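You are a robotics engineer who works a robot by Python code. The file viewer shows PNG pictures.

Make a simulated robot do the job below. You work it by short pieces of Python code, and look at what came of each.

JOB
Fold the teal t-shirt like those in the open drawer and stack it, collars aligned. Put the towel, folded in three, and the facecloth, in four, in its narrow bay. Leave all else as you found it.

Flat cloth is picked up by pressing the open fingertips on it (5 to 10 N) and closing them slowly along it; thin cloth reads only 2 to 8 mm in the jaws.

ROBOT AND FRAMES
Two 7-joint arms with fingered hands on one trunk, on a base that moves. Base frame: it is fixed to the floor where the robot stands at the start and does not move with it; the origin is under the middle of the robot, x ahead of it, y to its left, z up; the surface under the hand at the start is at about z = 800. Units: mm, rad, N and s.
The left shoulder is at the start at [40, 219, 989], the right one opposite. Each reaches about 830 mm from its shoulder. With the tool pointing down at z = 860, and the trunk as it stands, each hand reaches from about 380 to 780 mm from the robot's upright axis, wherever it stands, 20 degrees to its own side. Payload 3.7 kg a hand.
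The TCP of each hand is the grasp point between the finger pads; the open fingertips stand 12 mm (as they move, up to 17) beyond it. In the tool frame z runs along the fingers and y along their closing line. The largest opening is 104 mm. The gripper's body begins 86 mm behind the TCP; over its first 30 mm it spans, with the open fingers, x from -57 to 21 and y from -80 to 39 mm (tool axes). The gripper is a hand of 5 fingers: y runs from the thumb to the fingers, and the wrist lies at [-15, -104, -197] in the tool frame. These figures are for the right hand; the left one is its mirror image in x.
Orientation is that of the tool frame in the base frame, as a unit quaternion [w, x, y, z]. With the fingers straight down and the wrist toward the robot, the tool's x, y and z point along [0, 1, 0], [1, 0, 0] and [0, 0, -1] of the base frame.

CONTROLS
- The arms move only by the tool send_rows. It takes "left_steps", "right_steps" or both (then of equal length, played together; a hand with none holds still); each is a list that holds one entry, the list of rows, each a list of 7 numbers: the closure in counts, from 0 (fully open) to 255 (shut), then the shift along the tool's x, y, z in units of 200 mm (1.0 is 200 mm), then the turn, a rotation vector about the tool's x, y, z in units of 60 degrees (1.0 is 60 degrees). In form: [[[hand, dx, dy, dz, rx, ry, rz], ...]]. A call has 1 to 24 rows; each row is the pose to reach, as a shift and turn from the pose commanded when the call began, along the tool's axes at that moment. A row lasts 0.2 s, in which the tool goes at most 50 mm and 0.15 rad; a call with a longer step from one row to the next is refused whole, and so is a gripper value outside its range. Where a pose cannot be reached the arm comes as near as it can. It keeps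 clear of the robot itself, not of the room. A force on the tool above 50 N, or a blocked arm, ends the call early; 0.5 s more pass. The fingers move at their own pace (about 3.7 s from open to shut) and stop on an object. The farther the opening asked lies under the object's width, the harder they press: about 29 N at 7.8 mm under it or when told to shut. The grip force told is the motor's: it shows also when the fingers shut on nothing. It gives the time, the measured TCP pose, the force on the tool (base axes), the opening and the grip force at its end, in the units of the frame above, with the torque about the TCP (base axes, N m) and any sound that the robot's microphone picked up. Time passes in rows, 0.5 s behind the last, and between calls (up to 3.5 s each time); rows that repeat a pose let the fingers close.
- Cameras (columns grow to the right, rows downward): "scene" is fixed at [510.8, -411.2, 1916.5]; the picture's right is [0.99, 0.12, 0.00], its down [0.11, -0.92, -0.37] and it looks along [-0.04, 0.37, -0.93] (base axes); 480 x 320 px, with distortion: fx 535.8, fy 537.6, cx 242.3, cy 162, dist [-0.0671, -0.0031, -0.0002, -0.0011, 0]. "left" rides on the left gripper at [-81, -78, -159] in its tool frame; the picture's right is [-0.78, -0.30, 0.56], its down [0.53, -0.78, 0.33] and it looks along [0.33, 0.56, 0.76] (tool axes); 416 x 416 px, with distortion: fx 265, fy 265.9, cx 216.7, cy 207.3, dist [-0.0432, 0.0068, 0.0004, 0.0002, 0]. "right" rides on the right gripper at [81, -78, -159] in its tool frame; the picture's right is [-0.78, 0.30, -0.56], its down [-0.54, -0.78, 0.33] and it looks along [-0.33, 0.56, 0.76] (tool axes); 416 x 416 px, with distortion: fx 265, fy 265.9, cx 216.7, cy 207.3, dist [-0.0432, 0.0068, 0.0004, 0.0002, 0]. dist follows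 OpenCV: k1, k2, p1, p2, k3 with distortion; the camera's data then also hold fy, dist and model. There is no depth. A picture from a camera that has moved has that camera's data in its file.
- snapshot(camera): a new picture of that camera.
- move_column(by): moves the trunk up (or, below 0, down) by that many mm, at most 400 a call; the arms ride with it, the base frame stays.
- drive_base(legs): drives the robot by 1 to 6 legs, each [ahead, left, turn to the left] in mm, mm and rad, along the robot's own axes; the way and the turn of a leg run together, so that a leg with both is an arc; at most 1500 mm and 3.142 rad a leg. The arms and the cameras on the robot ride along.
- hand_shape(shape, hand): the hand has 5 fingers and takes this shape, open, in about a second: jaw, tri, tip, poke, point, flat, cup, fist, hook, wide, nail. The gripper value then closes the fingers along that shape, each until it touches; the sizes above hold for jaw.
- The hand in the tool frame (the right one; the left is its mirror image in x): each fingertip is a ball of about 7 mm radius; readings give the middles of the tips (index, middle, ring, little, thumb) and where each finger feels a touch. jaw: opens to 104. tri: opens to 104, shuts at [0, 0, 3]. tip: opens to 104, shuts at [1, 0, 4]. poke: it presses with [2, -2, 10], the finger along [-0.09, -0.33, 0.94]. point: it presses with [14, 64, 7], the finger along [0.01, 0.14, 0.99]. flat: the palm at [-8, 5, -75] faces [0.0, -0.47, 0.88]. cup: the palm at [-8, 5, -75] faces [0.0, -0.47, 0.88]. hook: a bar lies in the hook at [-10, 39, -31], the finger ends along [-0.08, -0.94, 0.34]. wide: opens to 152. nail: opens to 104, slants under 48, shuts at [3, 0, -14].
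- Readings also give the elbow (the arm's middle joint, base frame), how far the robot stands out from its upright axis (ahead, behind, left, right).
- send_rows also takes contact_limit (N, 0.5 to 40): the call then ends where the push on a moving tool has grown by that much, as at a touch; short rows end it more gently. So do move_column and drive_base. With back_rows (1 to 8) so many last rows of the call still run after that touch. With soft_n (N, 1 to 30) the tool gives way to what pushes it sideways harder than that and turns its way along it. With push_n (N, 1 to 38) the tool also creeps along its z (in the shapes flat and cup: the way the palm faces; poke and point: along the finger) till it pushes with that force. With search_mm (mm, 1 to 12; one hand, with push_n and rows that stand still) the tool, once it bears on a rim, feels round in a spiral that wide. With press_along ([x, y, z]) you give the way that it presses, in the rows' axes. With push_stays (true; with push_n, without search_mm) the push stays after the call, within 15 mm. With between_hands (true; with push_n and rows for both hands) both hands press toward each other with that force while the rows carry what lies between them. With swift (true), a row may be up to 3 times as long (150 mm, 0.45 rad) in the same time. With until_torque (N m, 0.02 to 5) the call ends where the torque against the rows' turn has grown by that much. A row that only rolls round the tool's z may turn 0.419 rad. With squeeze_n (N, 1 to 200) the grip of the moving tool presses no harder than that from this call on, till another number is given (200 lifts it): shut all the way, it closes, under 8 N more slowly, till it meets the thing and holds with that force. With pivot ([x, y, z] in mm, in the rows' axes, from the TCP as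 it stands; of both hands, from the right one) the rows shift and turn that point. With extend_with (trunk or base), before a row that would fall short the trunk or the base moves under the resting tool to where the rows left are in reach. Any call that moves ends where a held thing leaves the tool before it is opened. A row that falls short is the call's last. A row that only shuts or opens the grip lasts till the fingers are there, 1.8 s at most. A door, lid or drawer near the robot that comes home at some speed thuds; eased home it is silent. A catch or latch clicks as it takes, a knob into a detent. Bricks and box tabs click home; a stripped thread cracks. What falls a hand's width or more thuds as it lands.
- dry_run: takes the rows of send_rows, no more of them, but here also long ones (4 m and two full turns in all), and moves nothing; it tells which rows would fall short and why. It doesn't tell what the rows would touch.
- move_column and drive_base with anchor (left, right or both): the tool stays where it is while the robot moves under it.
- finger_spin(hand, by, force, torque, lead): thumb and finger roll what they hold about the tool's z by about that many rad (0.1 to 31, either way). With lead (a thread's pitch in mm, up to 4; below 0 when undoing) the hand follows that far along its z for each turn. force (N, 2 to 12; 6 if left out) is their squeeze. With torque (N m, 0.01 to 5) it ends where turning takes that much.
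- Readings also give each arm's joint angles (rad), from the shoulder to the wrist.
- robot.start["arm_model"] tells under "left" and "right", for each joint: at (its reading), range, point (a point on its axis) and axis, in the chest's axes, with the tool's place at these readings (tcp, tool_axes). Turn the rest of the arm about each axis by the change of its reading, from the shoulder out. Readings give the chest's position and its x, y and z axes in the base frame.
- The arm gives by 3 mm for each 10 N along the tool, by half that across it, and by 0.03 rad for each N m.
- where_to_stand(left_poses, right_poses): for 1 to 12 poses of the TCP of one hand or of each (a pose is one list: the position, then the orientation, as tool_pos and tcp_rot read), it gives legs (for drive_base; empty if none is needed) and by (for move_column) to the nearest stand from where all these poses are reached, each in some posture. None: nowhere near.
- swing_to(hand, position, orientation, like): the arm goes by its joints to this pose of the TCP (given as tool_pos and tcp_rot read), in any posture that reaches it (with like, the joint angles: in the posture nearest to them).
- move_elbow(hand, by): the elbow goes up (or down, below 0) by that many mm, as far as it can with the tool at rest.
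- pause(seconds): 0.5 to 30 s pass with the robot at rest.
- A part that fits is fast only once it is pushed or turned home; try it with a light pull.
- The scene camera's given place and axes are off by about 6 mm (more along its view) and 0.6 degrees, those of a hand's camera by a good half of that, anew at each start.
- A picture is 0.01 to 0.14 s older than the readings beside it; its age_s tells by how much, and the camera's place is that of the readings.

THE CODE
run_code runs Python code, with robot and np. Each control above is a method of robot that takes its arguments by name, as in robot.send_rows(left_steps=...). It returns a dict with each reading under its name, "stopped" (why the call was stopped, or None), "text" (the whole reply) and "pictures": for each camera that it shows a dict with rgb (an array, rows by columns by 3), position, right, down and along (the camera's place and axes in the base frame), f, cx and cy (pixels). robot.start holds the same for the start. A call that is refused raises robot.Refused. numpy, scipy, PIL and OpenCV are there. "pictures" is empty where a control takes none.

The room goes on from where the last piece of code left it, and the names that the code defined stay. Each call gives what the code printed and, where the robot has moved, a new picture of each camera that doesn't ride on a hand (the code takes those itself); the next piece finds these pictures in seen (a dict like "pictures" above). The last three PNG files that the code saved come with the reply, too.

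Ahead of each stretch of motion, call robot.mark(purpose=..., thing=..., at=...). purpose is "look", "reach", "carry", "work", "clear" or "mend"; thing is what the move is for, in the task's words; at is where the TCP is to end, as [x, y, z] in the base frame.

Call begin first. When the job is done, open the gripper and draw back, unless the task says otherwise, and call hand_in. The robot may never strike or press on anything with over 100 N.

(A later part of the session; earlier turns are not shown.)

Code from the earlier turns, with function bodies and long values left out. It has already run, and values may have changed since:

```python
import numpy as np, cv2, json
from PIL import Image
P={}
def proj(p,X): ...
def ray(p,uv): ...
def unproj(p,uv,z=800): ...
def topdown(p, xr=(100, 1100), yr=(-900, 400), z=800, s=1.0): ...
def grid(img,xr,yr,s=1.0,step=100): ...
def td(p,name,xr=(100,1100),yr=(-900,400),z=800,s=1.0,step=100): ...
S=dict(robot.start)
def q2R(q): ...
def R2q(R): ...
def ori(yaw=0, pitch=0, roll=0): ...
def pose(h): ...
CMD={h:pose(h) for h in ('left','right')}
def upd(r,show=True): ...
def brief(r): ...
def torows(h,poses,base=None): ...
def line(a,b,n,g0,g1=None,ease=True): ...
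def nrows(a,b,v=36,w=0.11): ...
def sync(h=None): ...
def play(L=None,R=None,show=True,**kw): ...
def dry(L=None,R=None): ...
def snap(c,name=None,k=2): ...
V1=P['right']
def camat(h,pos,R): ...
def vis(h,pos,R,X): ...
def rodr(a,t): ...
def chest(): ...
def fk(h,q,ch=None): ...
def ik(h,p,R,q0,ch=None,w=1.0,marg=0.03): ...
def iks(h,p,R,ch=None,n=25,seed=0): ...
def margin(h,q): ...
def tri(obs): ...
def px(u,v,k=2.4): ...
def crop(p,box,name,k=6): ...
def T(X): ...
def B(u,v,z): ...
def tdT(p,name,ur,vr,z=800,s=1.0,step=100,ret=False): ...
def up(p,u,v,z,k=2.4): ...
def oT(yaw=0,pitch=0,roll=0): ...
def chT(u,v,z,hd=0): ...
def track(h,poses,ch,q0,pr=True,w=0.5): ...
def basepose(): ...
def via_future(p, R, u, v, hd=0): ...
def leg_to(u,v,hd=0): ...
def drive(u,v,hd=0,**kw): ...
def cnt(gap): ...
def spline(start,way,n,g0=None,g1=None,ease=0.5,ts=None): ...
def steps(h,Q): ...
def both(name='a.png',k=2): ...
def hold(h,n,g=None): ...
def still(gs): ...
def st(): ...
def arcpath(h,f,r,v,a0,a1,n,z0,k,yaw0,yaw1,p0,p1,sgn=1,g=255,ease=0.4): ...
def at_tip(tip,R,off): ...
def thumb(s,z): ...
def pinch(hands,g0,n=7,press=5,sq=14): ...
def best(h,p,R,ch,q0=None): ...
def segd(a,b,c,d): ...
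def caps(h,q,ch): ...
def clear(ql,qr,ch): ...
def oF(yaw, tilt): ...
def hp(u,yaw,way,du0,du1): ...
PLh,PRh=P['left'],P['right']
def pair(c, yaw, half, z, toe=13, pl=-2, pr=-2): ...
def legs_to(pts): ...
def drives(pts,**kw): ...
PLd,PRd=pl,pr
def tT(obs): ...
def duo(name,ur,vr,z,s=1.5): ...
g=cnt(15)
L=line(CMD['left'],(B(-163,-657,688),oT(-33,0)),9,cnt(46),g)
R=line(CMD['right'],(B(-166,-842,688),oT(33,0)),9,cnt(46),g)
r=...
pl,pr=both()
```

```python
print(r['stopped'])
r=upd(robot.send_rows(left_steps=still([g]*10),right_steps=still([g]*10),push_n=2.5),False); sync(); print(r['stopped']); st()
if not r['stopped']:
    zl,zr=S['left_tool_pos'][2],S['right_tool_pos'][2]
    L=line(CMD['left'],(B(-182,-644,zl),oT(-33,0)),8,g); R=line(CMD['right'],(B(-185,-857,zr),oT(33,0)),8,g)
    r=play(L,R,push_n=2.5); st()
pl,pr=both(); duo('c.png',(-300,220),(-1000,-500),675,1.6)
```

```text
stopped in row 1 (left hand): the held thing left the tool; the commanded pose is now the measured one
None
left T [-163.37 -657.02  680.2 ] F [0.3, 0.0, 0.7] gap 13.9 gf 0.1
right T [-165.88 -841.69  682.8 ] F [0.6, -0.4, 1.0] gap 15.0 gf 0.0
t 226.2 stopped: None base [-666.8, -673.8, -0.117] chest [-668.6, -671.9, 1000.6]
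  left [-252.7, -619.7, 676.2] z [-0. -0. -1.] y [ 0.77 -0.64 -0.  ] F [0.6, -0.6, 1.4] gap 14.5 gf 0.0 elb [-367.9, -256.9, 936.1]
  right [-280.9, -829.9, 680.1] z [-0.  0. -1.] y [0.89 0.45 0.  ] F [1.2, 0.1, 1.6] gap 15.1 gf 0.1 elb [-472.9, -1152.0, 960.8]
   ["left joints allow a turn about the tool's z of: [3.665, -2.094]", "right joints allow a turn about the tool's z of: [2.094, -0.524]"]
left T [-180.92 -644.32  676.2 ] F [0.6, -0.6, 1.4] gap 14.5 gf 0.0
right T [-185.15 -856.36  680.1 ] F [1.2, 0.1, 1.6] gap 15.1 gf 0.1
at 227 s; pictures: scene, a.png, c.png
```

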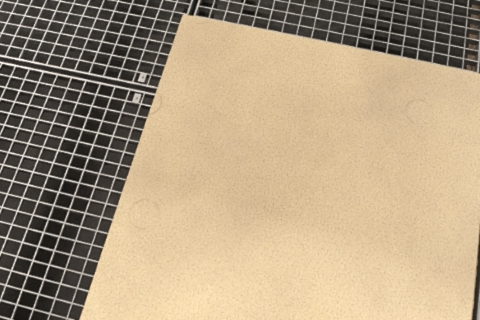

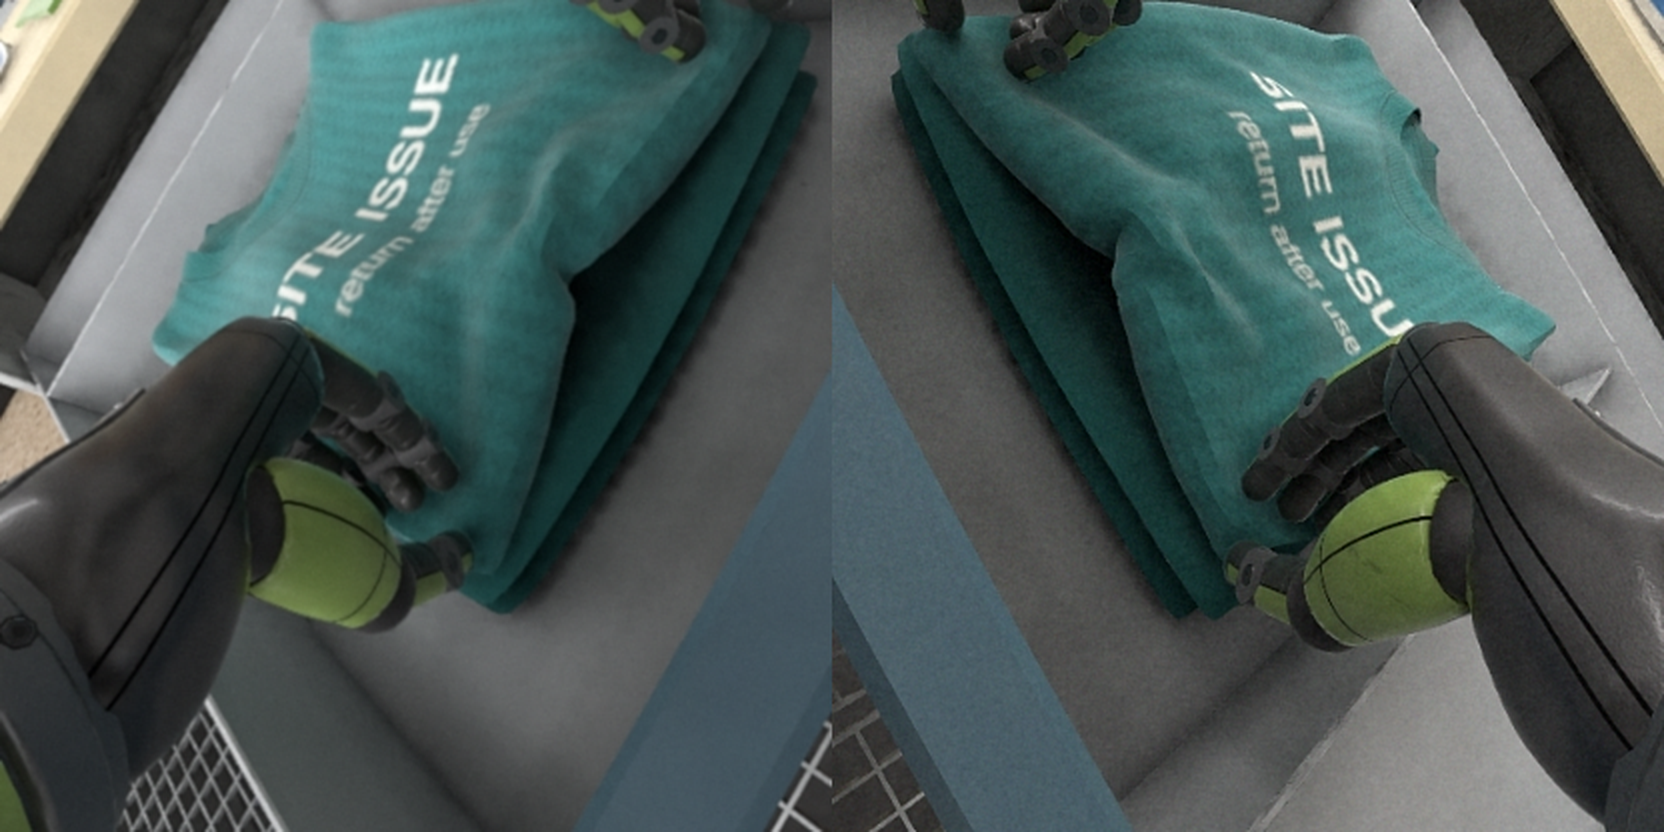

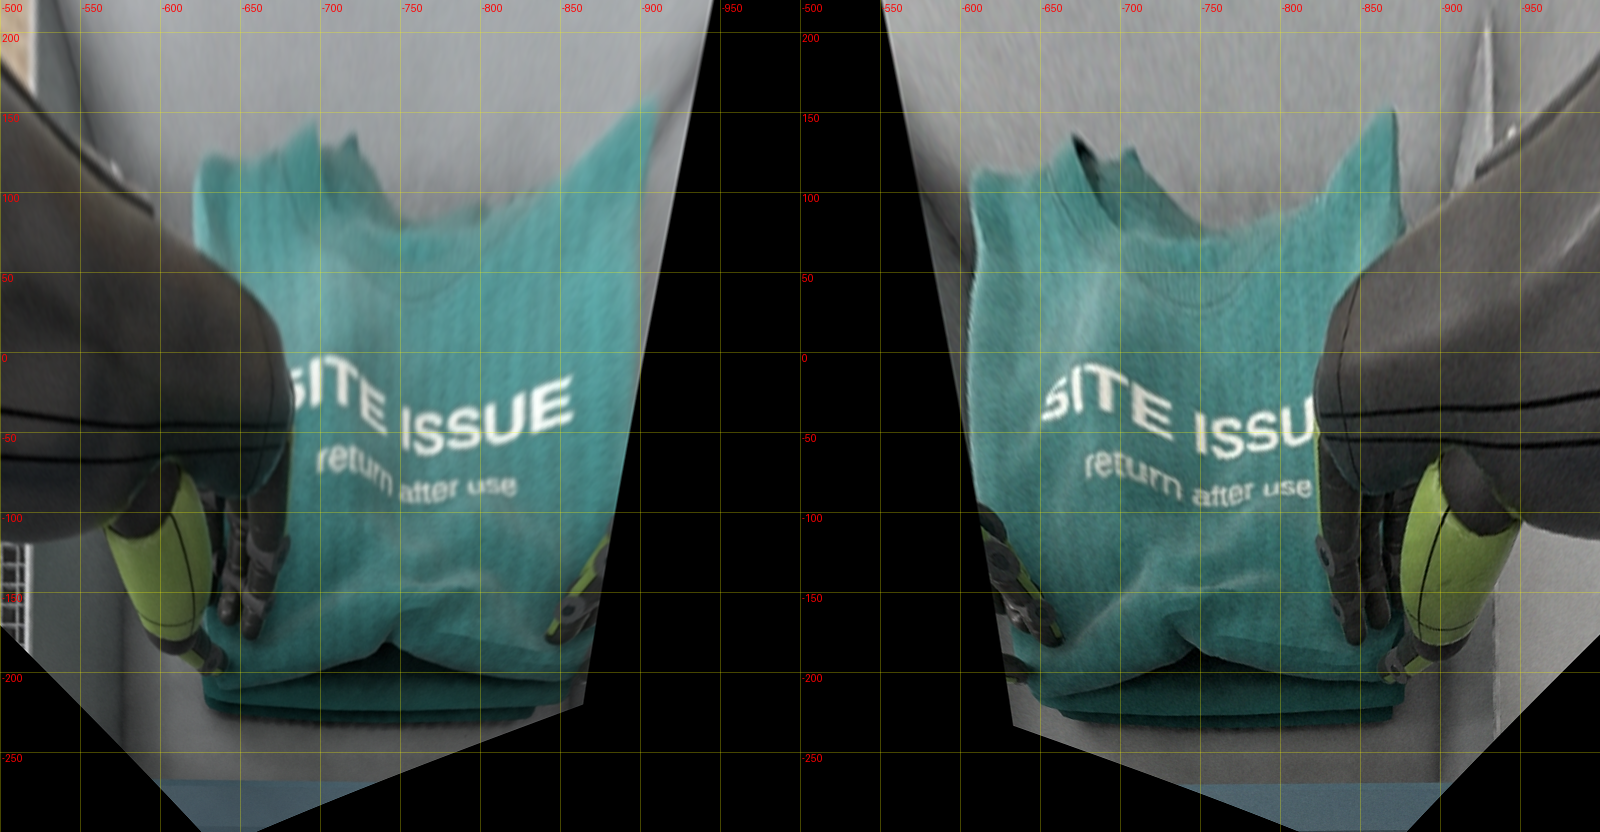

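```python
robot.mark(purpose='reach',thing='shoulders of the teal t-shirt on the stack',at=[float(x) for x in B(0,-636,770)])
L=spline(CMD['left'],[(B(-176,-644,715),oT(-30,0)),(B(-10,-632,775),oT(-16,0))],11,g,cnt(24)); R=spline(CMD['right'],[(B(-180,-856,715),oT(30,0)),(B(-10,-862,775),oT(16,0))],11,g,cnt(24))
r=play(L,R); st()
pl,pr=both(); duo('c.png',(-150,220),(-950,-550),680,2)
```

```text
t 229.9 stopped: None base [-666.9, -673.8, -0.117] chest [-667.3, -672.2, 998.9]
  left [-82.1, -626.4, 775.9] z [ 0.  0. -1.] y [ 0.93 -0.37  0.  ] F [0.1, 0.0, 0.1] gap 23.1 gf 0.0 elb [-321.1, -318.0, 983.1]
  right [-107.2, -856.0, 774.6] z [-0.  0. -1.] y [ 0.99  0.16 -0.  ] F [0.8, -0.5, 0.8] gap 23.2 gf 0.1 elb [-411.0, -1097.9, 1009.1]
   ["left joints allow a turn about the tool's z of: [1.745, -2.269]", "right joints allow a turn about the tool's z of: [2.269, -1.745]"]
left T [ -10.66 -631.67  775.9 ] F [0.1, 0.0, 0.1] gap 23.1 gf 0.0
right T [  -9.61 -862.63  774.6 ] F [0.8, -0.5, 0.8] gap 23.2 gf 0.1
at 230 s; pictures: scene, a.png, c.png
```

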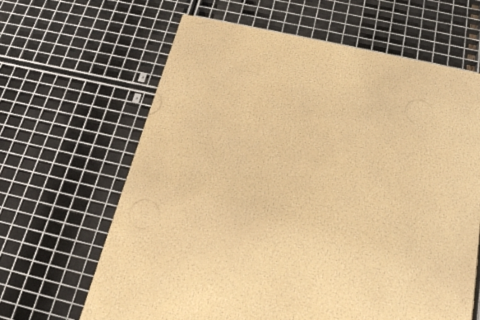

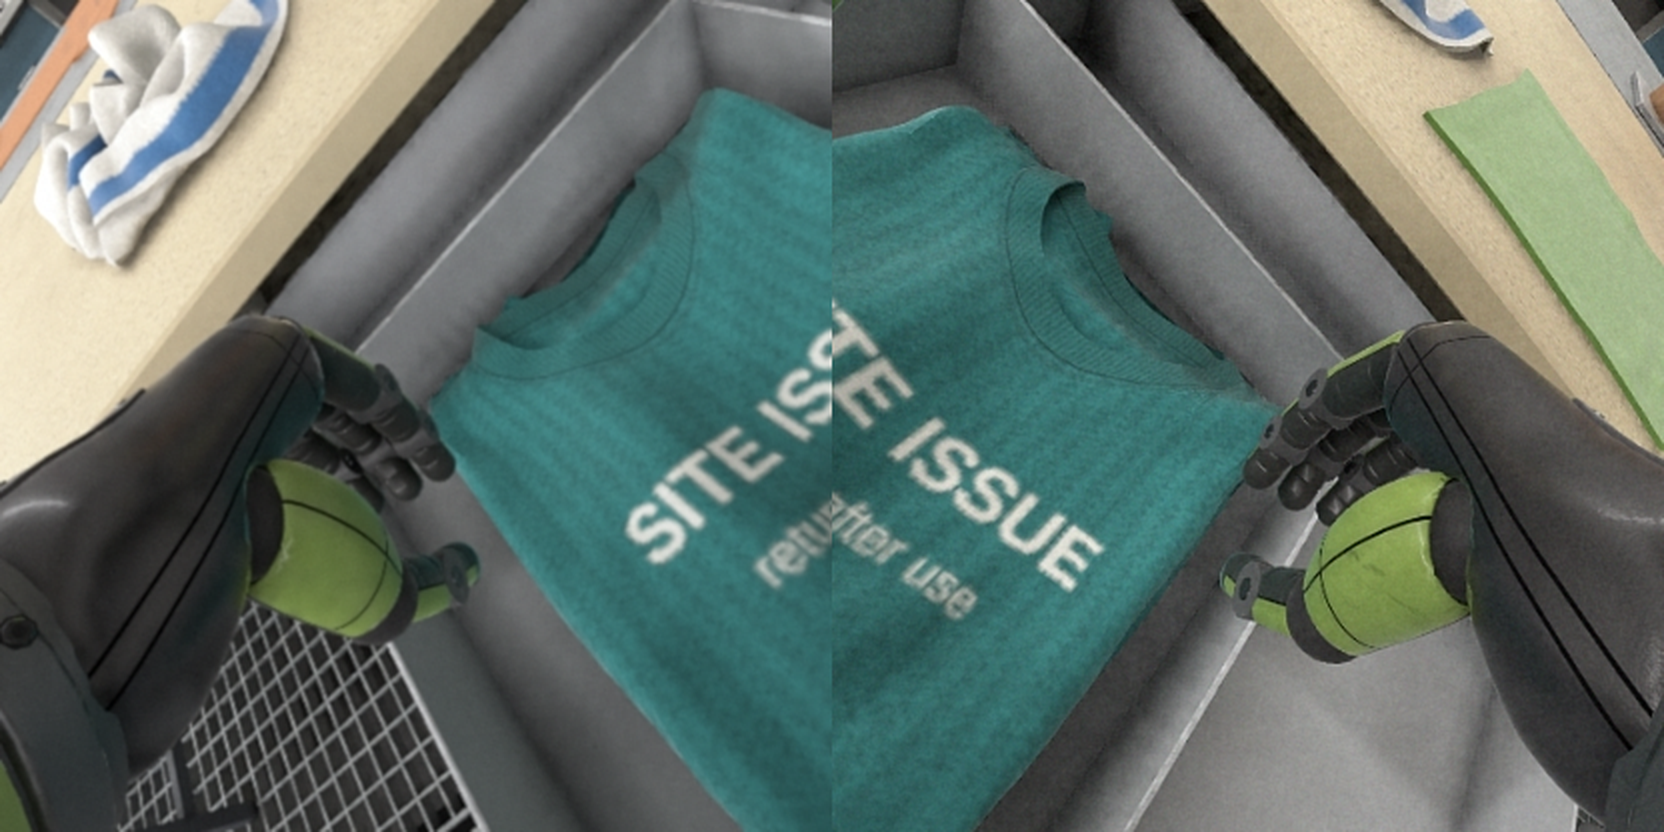

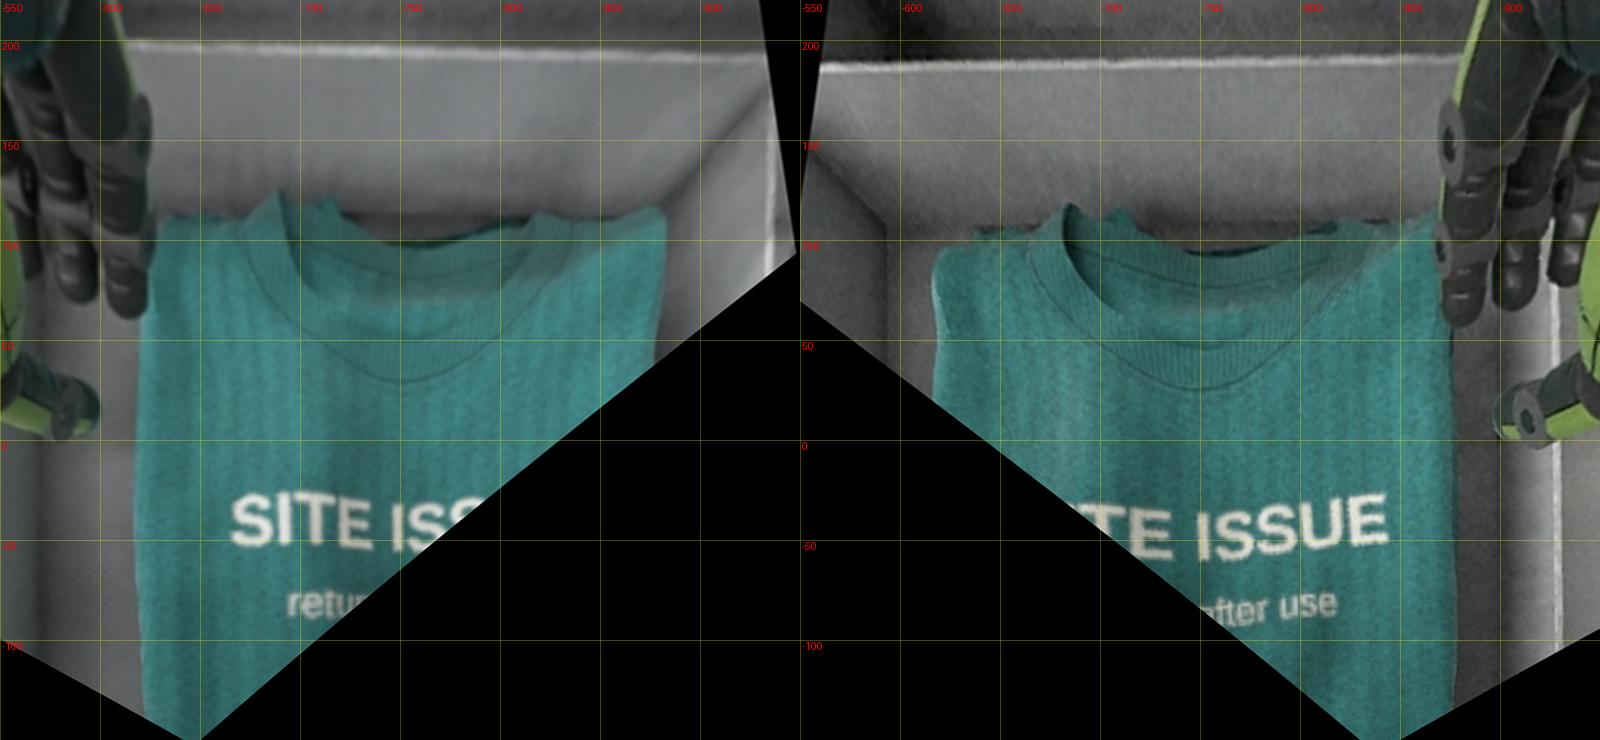

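```python
robot.mark(purpose='work',thing='teal t-shirt on the stack: flatten the shoulders and align the collar',at=[float(x) for x in B(97,-648,676)])
g=cnt(24)
L=spline(CMD['left'],[(B(78,-648,722),oT(-14,-2)),(B(78,-648,682),oT(-14,-2))],11,g); R=spline(CMD['right'],[(B(78,-851,722),oT(14,-2)),(B(78,-851,684),oT(14,-2))],11,g)
r=play(L,R,show=False); st()
r=upd(robot.send_rows(left_steps=still([g]*7),right_steps=still([g]*7),push_n=3),False); sync(); print(r['stopped']); st()
pl,pr=both(); duo('c.png',(-150,220),(-950,-550),672,2)
```

```text
left T [  78.07 -648.13  681.7 ] F [0.1, -0.2, 0.5] gap 23.2 gf 0.0
right T [  78.01 -850.74  684.1 ] F [0.1, 0.0, 0.5] gap 23.4 gf 0.1
None
left T [  78.11 -648.43  676.5 ] F [0.0, 0.2, 0.8] gap 23.8 gf 0.0
right T [  78.53 -851.79  680.6 ] F [0.3, -0.3, 1.3] gap 23.4 gf 0.0
at 235 s; pictures: scene, a.png, c.png
```

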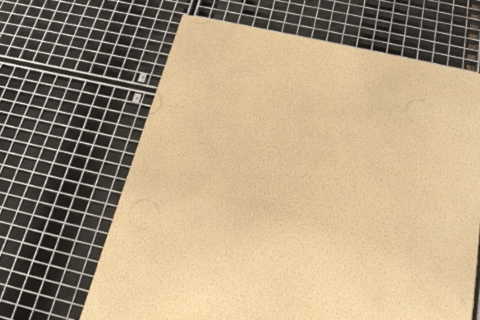

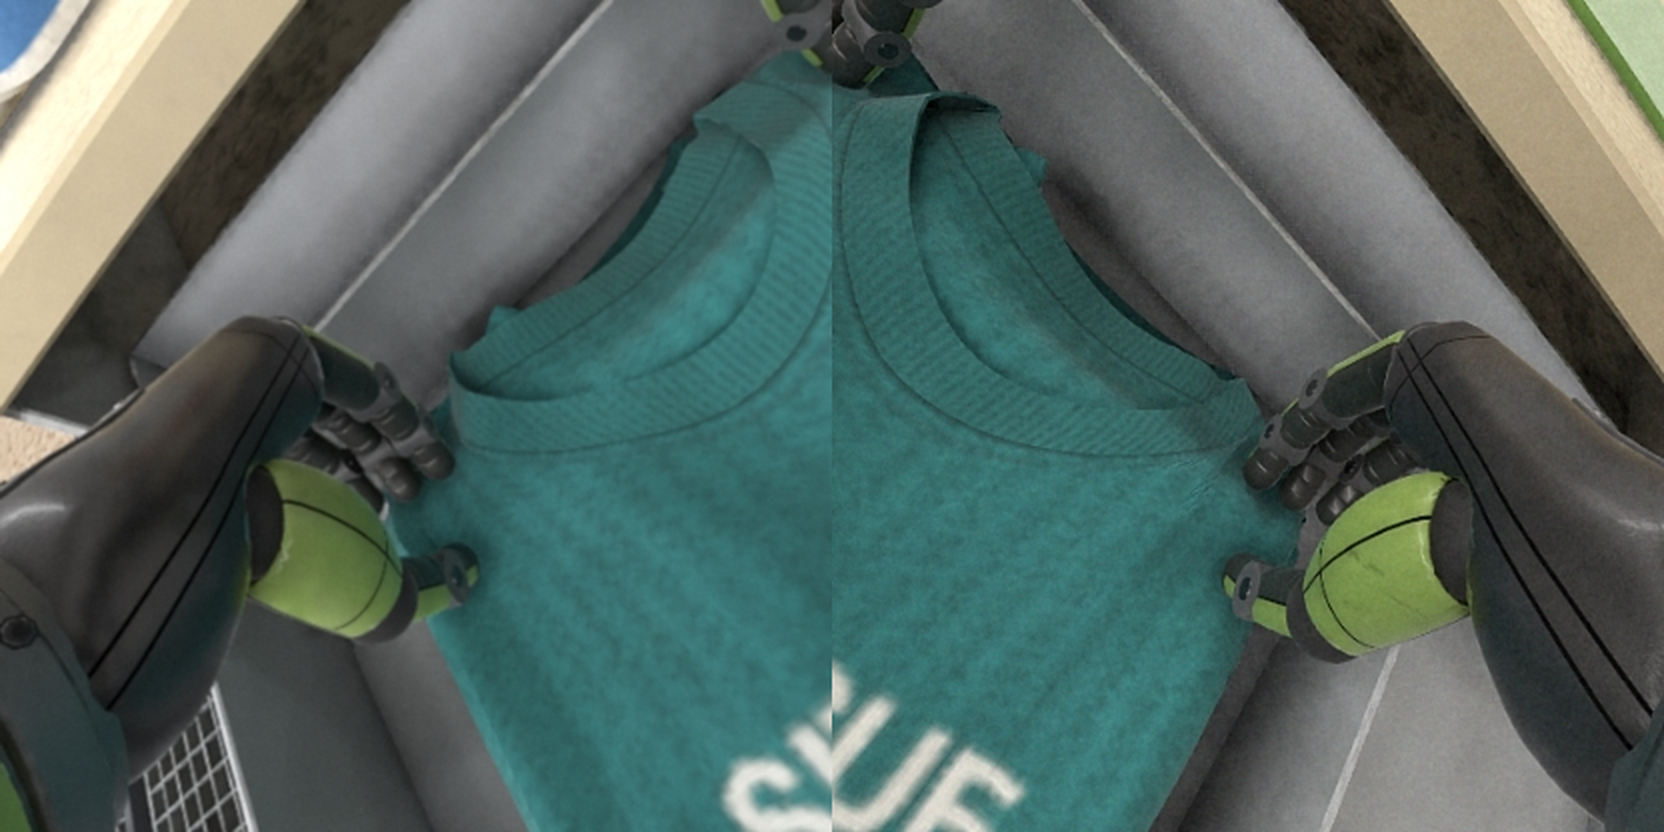

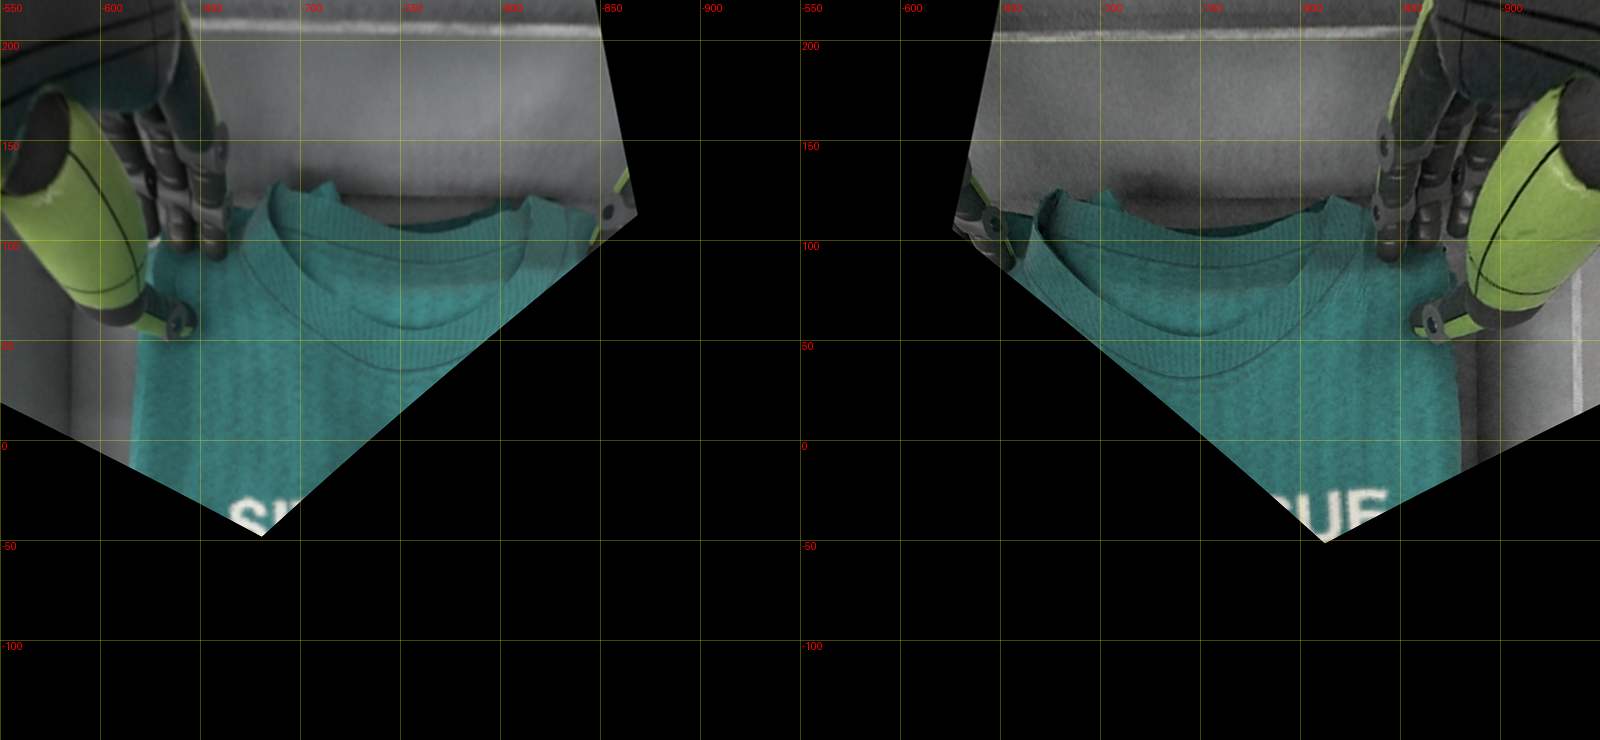

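```python
zl,zr=S['left_tool_pos'][2],S['right_tool_pos'][2]
L=line(CMD['left'],(B(94,-647,zl),oT(-14,-2)),7,g); R=line(CMD['right'],(B(94,-852,zr),oT(14,-2)),7,g)
r=play(L,R,push_n=3); st()
robot.mark(purpose='clear',thing='teal t-shirt on the stack',at=[float(x) for x in B(-120,-610,900)])
L=spline(CMD['left'],[(B(93,-647,725),oT(-14,-2)),(B(-120,-600,900),oT(-16,0))],13,g,cnt(36)); R=spline(CMD['right'],[(B(93,-852,725),oT(14,-2)),(B(-120,-898,900),oT(16,0))],13,g,cnt(36))
r=play(L,R); st()
pl,pr=both(); duo('c.png',(-300,220),(-1000,-500),675,1.6)
```

```text
t 236.5 stopped: None base [-666.9, -673.8, -0.117] chest [-667.4, -672.1, 1001.2]
  left [19.0, -652.8, 672.7] z [-0.03  0.01 -1.  ] y [ 0.94 -0.35 -0.03] F [-0.9, -0.3, 1.4] gap 23.6 gf 0.0 elb [-297.1, -428.1, 931.9]
  right [-4.1, -856.5, 677.8] z [-0.03 -0.01 -1.  ] y [ 0.99  0.13 -0.03] F [-0.8, -0.3, 1.7] gap 24.1 gf 0.1 elb [-360.7, -1002.0, 949.0]
   ["left joints allow a turn about the tool's z of: [0.524, -1.047]", "right joints allow a turn about the tool's z of: [1.047, -0.524]"]
left T [  92.78 -646.45  672.7 ] F [-0.9, -0.3, 1.4] gap 23.6 gf 0.0
right T [  92.88 -851.46  677.8 ] F [-0.8, -0.3, 1.7] gap 24.1 gf 0.1
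t 239.9 stopped: None base [-666.8, -673.8, -0.117] chest [-667.9, -671.9, 1000.3]
  left [-185.1, -583.4, 900.0] z [-0.01  0.01 -1.  ] y [ 0.92 -0.38 -0.01] F [0.1, -0.1, 0.4] gap 35.7 gf 0.0 elb [-362.9, -256.1, 1040.1]
  right [-220.3, -879.6, 899.0] z [-0.01  0.01 -1.  ] y [ 0.99  0.16 -0.01] F [0.4, -0.5, 0.3] gap 35.7 gf 0.2 elb [-483.1, -1154.0, 1061.9]
   ["left joints allow a turn about the tool's z of: [3.316, -2.618]", "right joints allow a turn about the tool's z of: [2.618, -3.491]"]
left T [-117.87 -600.6   900.  ] F [0.1, -0.1, 0.4] gap 35.7 gf 0.0
right T [-119.31 -898.88  899.  ] F [0.4, -0.5, 0.3] gap 35.7 gf 0.2
at 240 s; pictures: scene, a.png, c.png
```

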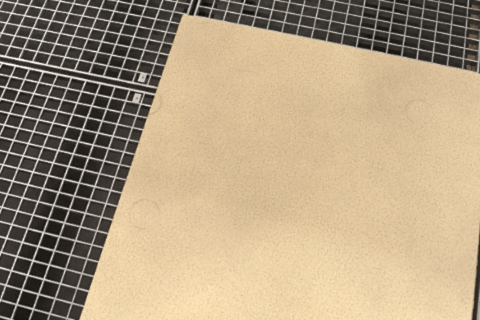

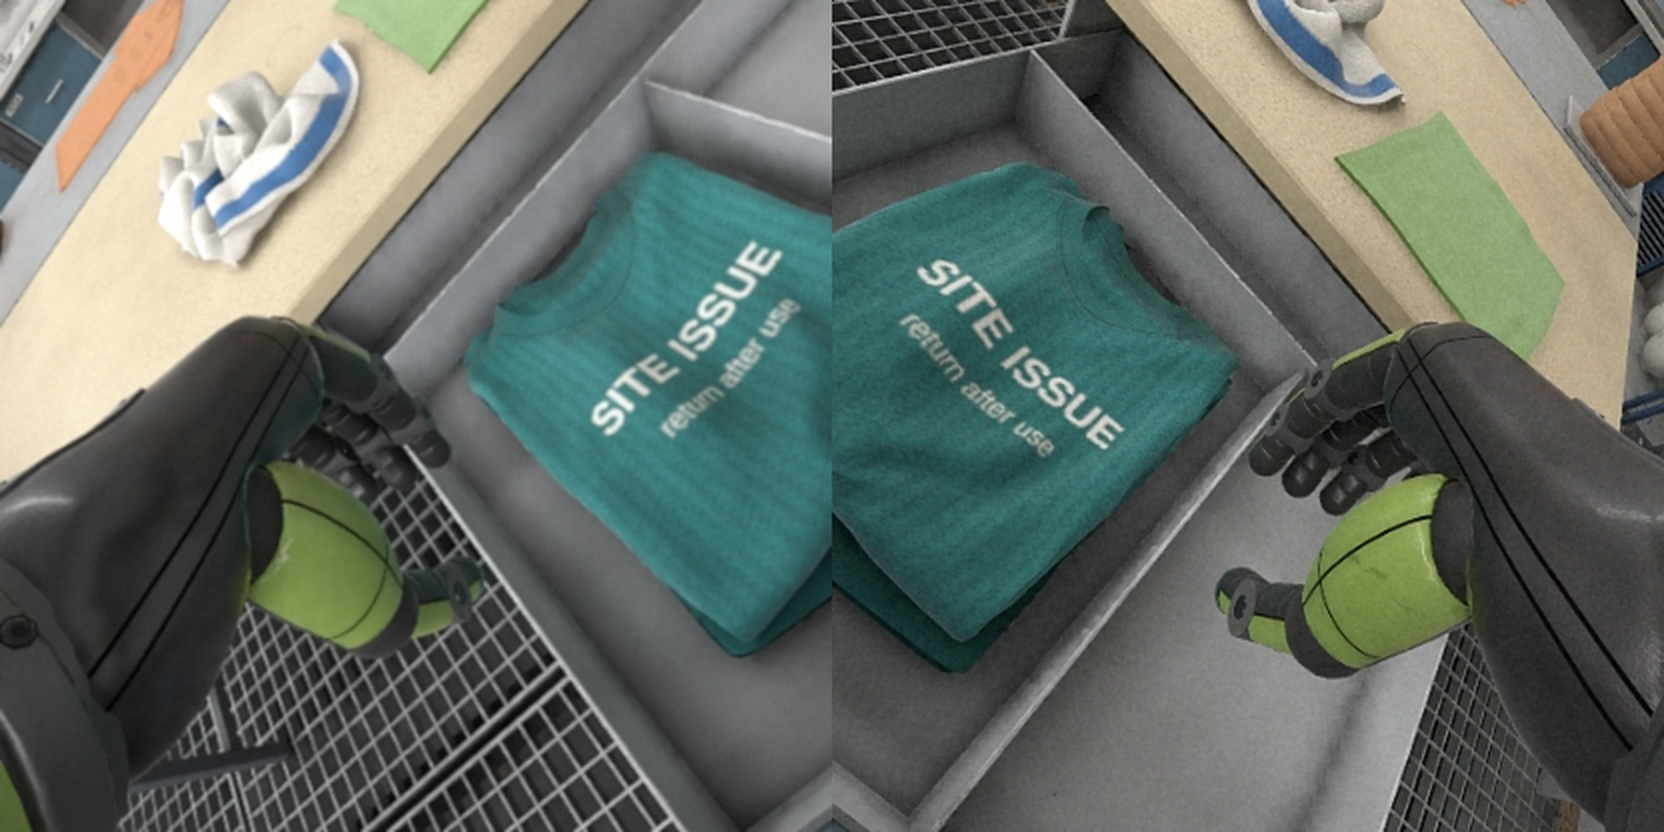

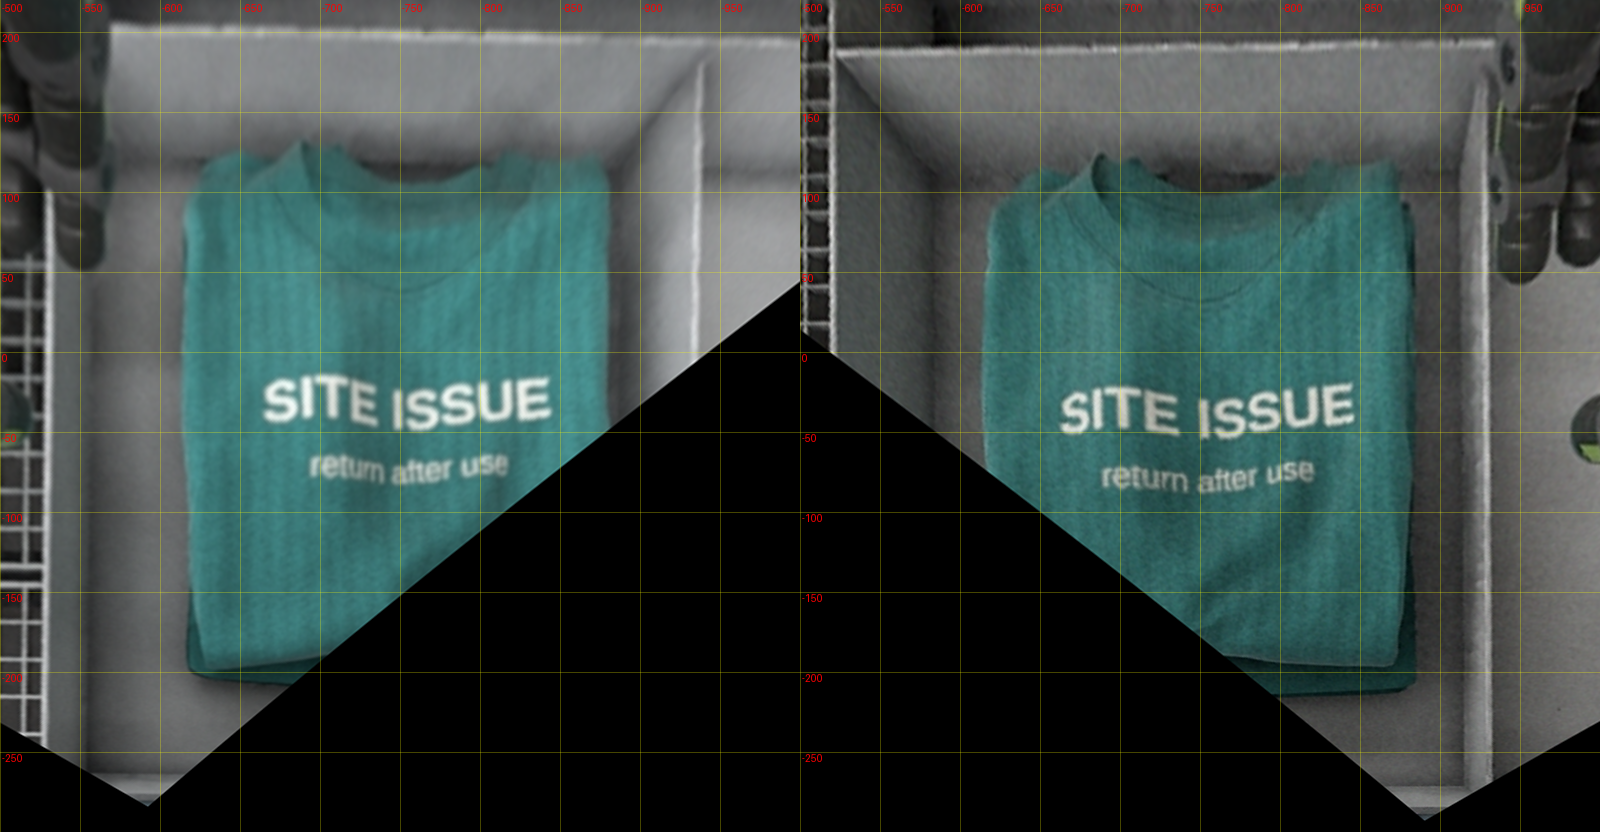

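```python
PLe,PRe=P['left'],P['right']
def around(p,X,rad,size=600):
    c=proj(p,np.array([X]))[0]; d=np.linalg.norm(np.array(X)-p['position']); r=rad/d*p['f']*1.15
    M=np.array([[size/(2*r),0,-(c[0]-r)*size/(2*r)],[0,size/(2*r),-(c[1]-r)*size/(2*r)]])
    return cv2.warpAffine(p['rgb'],M,(size,size),flags=cv2.INTER_CUBIC),M
Xc=B(450,-650,830)
ims=[around(p,Xc,210) for p in (V1,PLh,PLd,PRd,PLe,PRh)]
Image.fromarray(np.vstack([np.hstack([i[0] for i in ims[:3]]),np.hstack([i[0] for i in ims[3:]])])).save('a.png')
```

```text
at 240 s; pictures: a.png
```

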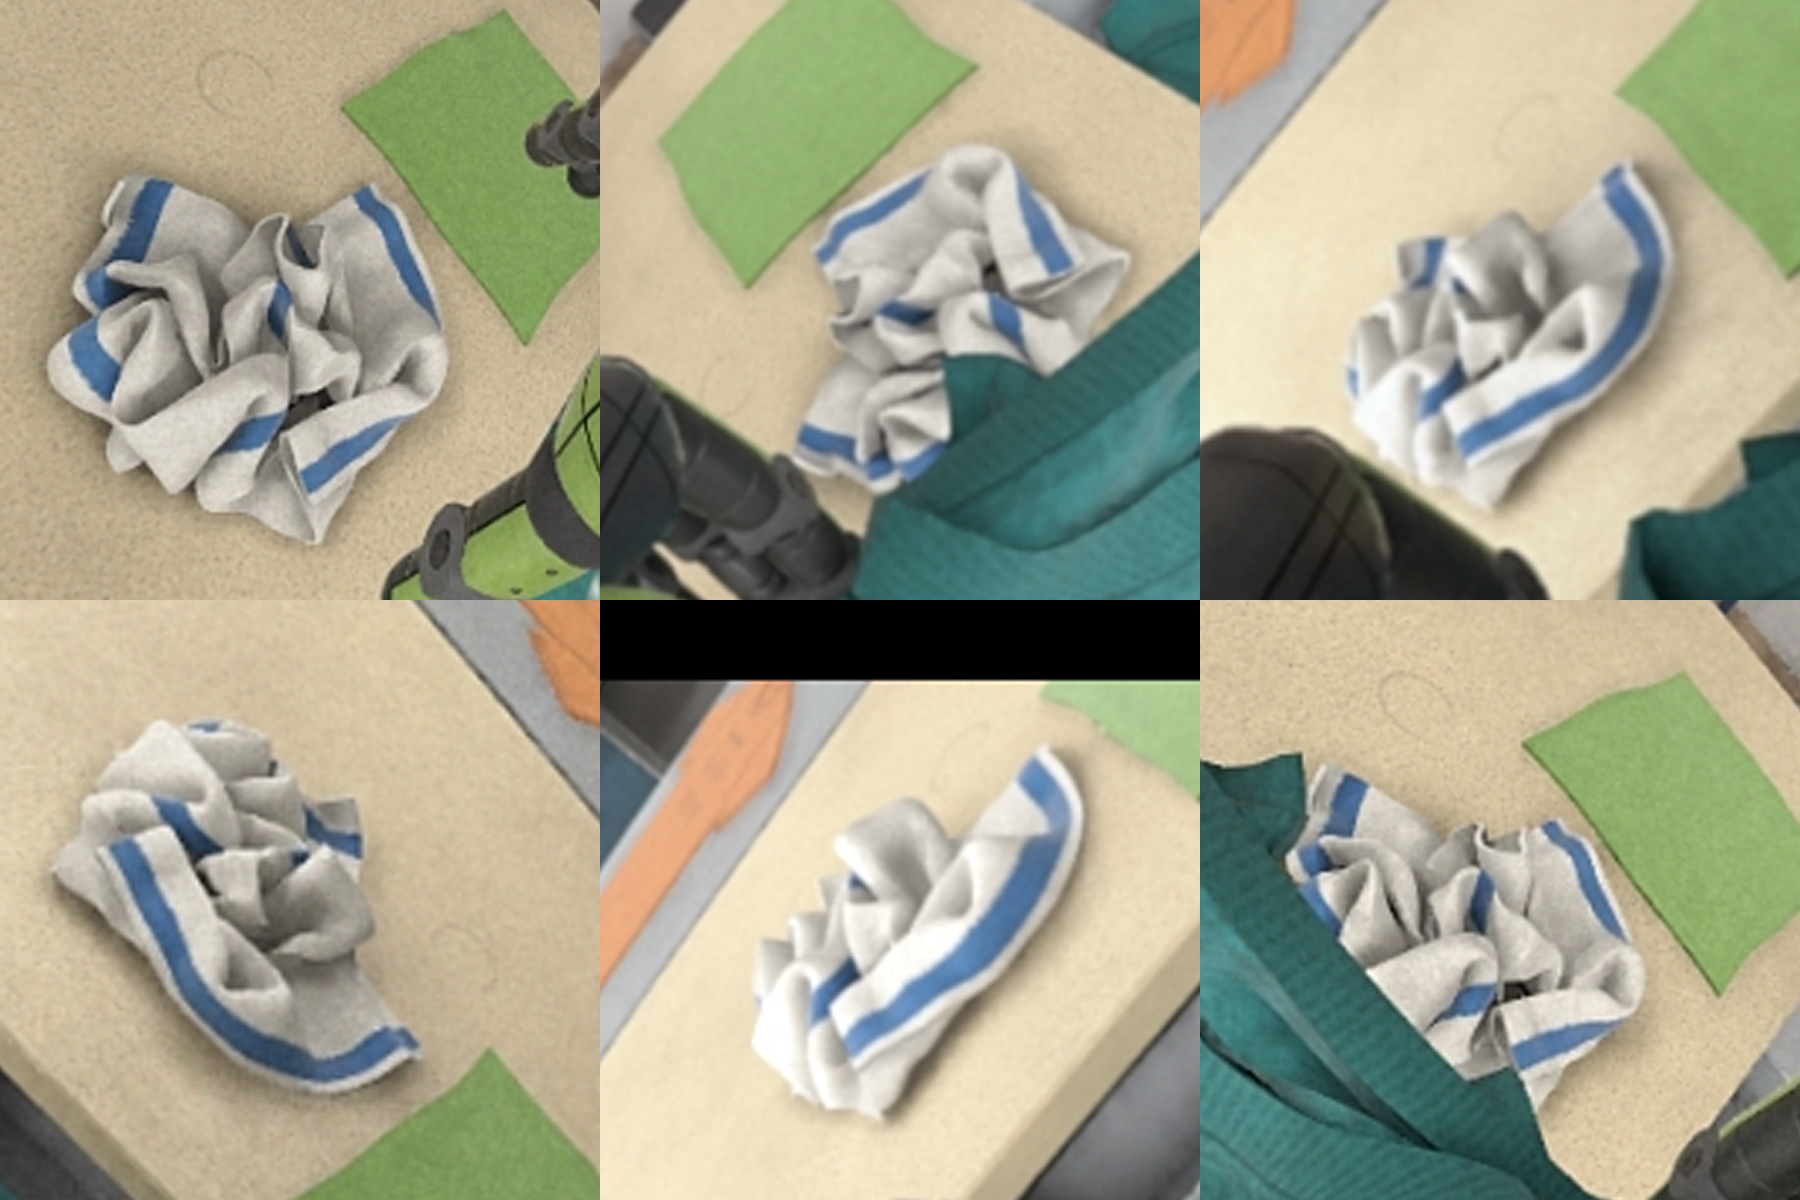

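```python
views=(V1,PLh,PLd,PRd,PLe,PRh)
def frm(i,x,y):
    M=ims[i][1]; x-=600*(i%3); y-=600*(i//3); return (views[i],((x-M[0,2])/M[0,0],(y-M[1,2])/M[1,1]))
print('A stripe end',tT([frm(0,305,483),frm(1,1060,272),frm(2,1463,443),frm(3,118,843),frm(4,850,1047),frm(5,1515,1056)]))
print('A corner',tT([frm(2,1468,466),frm(3,97,848),frm(4,857,1066)]))
print('A fold',tT([frm(0,281,433),frm(1,1015,291),frm(2,1443,411),frm(3,168,825),frm(4,829,1005),frm(5,1499,1006)]))
print('B stripe end',tT([frm(0,362,192),frm(1,822,254),frm(2,1613,178),frm(3,411,1036),frm(4,1028,766),frm(5,1551,826)]))
print('B corner',tT([frm(0,373,184),frm(2,1628,161),frm(3,422,1057),frm(4,1044,745),frm(5,1562,819)]))
print('mid',tT([frm(2,1610,372),frm(3,232,1050),frm(4,993,972)]))
print('C corner',tT([frm(0,127,177),frm(1,793,458),frm(5,1318,764)]))
```

```text
A stripe end (array([ 357.24, -557.37,  831.49]), [2.3, 1.1, 7.9, 8.7, 5.0, 1.5])
A corner (array([ 329.81, -556.13,  836.99]), [7.1, 6.3, 3.6])
A fold (array([ 390.85, -565.83,  842.9 ]), [4.0, 2.8, 3.1, 6.6, 6.3, 0.9])
B stripe end (array([ 475.31, -776.81,  807.19]), [4.3, 4.0, 0.6, 4.3, 1.8, 1.9])
B corner (array([ 476.04, -794.2 ,  805.21]), [2.3, 1.6, 6.9, 2.9, 1.6])
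mid (array([ 348.2 , -673.42,  787.69]), [3.4, 22.3, 19.0])
C corner (array([ 601.51, -619.27,  823.85]), [1.2, 5.2, 5.6])
at 240 s; pictures: none, as the robot has not moved
```

```python
for BU,BV,HD,zc in [(-25,-290,0,1100),(-25,-290,-10,1100),(-40,-300,-10,1080)]:
    ch=chT(BU,BV,zc,HD); print(BU,BV,HD)
    for (pa,oa,pb,ob) in [(B(345,-570,850),oT(-30),B(465,-765,814),oT(70)),(B(330,-550,930),oT(-30),B(465,-780,900),oT(70)),(B(345,-570,1100),oT(-30),B(400,-800,1100),oT(20))]:
        a,e1=best('right',pb,ob,ch); b,e2=best('left',pa,oa,ch); print('  ',round(e1),round(e2),a,b,'%d/%d'%clear(b,a,ch))
```

```text
-25 -290 0
   0 17 [ 0.89  0.97 -0.54  0.89  1.66 -1.61 -1.48] [ 1.35 -0.32 -1.57  1.44  0.73 -1.34  1.28] 86/95
   0 6 [ 1.09  1.01 -0.58  0.87  1.65 -1.77 -1.41] [ 1.68 -0.32 -1.57  1.52  1.04 -1.37  1.38] 72/78
   0 16 [ 1.54  1.41 -0.84  1.41  1.67 -1.65 -0.31] [ 2.23 -0.32 -1.57  1.25  1.64 -1.21  1.15] 138/77
-25 -290 -10
   0 0 [ 1.15  0.66 -0.68  0.59  1.52 -1.65 -1.6 ] [ 1.26 -0.23 -1.46  1.48  0.63 -1.54  1.28] 61/116
   0 0 [ 1.33  0.68 -0.69  0.55  1.51 -1.78 -1.54] [ 1.42 -0.2  -1.36  1.62  0.79 -1.69  1.32] 62/96
   0 0 [ 1.49  1.07 -0.7   1.28  1.51 -1.71 -0.33] [ 1.87 -0.28 -1.21  1.28  1.16 -1.68  1.16] 117/119
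-40 -300 -10
   0 0 [ 1.22  0.62 -0.69  0.54  1.5  -1.66 -1.58] [ 1.3  -0.19 -1.42  1.5   0.67 -1.55  1.24] 64/128
   0 0 [ 1.42  0.62 -0.71  0.44  1.47 -1.8  -1.56] [ 1.46 -0.16 -1.33  1.62  0.84 -1.68  1.28] 65/109
   0 0 [ 1.57  0.99 -0.72  1.21  1.47 -1.75 -0.33] [ 1.83 -0.29 -1.09  1.24  1.07 -1.76  1.06] 117/123
at 240 s; pictures: none, as the robot has not moved
```

```python
robot.mark(purpose='reach',thing='two corners of the towel',at=[float(x) for x in B(465,-775,900)])
r=upd(robot.move_column(by=90),False); sync()
r=drives([(-575,-290,0),(-40,-295,-12)]); st()
g=cnt(36)
L=spline(CMD['left'],[(B(380,-400,985),oT(-30)),(B(318,-530,925),oT(-30))],16,g); R=spline(CMD['right'],[(B(420,-720,975),oT(40)),(B(452,-790,895),oT(66))],16,g)
print(steps('left',L),steps('right',R)); r=dry(L,R)
if 'every row' in r['text']:
    PLa,PRa=snap('left'),snap('right')
    r=play(L,R); st()
pl,pr=both(); duo('c.png',(250,650),(-880,-450),820,1.9)
```

```text
legs [[ 10.43 454.97   0.  ]
 [533.57  51.04  -0.21]]
t 247.6 stopped: None base [-76.6, -286.7, -0.323] chest [-79.5, -289.7, 1090.4]
  left [410.4, -301.7, 991.1] z [-0.    0.01 -1.  ] y [ 0.82 -0.57 -0.01] F [0.1, 0.3, 0.3] gap 35.7 gf 0.0 elb [305.0, 55.9, 1132.0]
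  right [314.7, -584.8, 989.8] z [-0.  0. -1.] y [ 1.   -0.04 -0.  ] F [0.7, -0.2, 0.5] gap 35.7 gf 0.0 elb [2.0, -799.9, 1151.9]
base T [ -43.65 -293.53    0.  ] -12.006536782725592
left T [ 441.92 -253.3   991.1 ] F [0.1, 0.3, 0.3] gap 35.7 gf 0.0
right T [ 378.88 -545.42  989.8 ] F [0.7, -0.2, 0.5] gap 35.7 gf 0.0
(np.float64(24.4), 0.006) (np.float64(22.2), 0.087)
every row is in reach
left fingertips at the last pose, as now bent (base frame): [[274.0, -583.0, 920.0], [284.0, -569.0, 920.0], [294.0, -555.0, 924.0], [305.0, -546.0, 936.0], [237.0, -548.0, 921.0]]
right fingertips at the last pose, as now bent (base frame): [[369.0, -812.0, 889.0], [383.0, -820.0, 889.0], [398.0, -829.0, 892.0], [412.0, -835.0, 905.0], [348.0, -858.0, 890.0]]
t 251.9 stopped: None base [-76.4, -286.7, -0.323] chest [-77.9, -292.4, 1089.4]
  left [257.9, -562.9, 924.0] z [ 0. -0. -1.] y [ 0.8  -0.59  0.  ] F [0.2, 0.1, 0.4] gap 35.7 gf 0.0 elb [314.9, -224.0, 1128.0]
  right [361.5, -836.9, 892.8] z [-0.  0. -1.] y [0.51 0.86 0.  ] F [0.6, -0.5, 0.3] gap 35.7 gf 0.1 elb [78.0, -765.1, 1084.1]
   ["left joints allow a turn about the tool's z of: [2.618, -1.047]", "right joints allow a turn about the tool's z of: [3.491, 0.0]"]
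left T [ 319.96 -530.09  924.  ] F [0.2, 0.1, 0.4] gap 35.7 gf 0.0
right T [ 453.92 -790.6   892.8 ] F [0.6, -0.5, 0.3] gap 35.7 gf 0.1
at 252 s; pictures: scene, a.png, c.png
```

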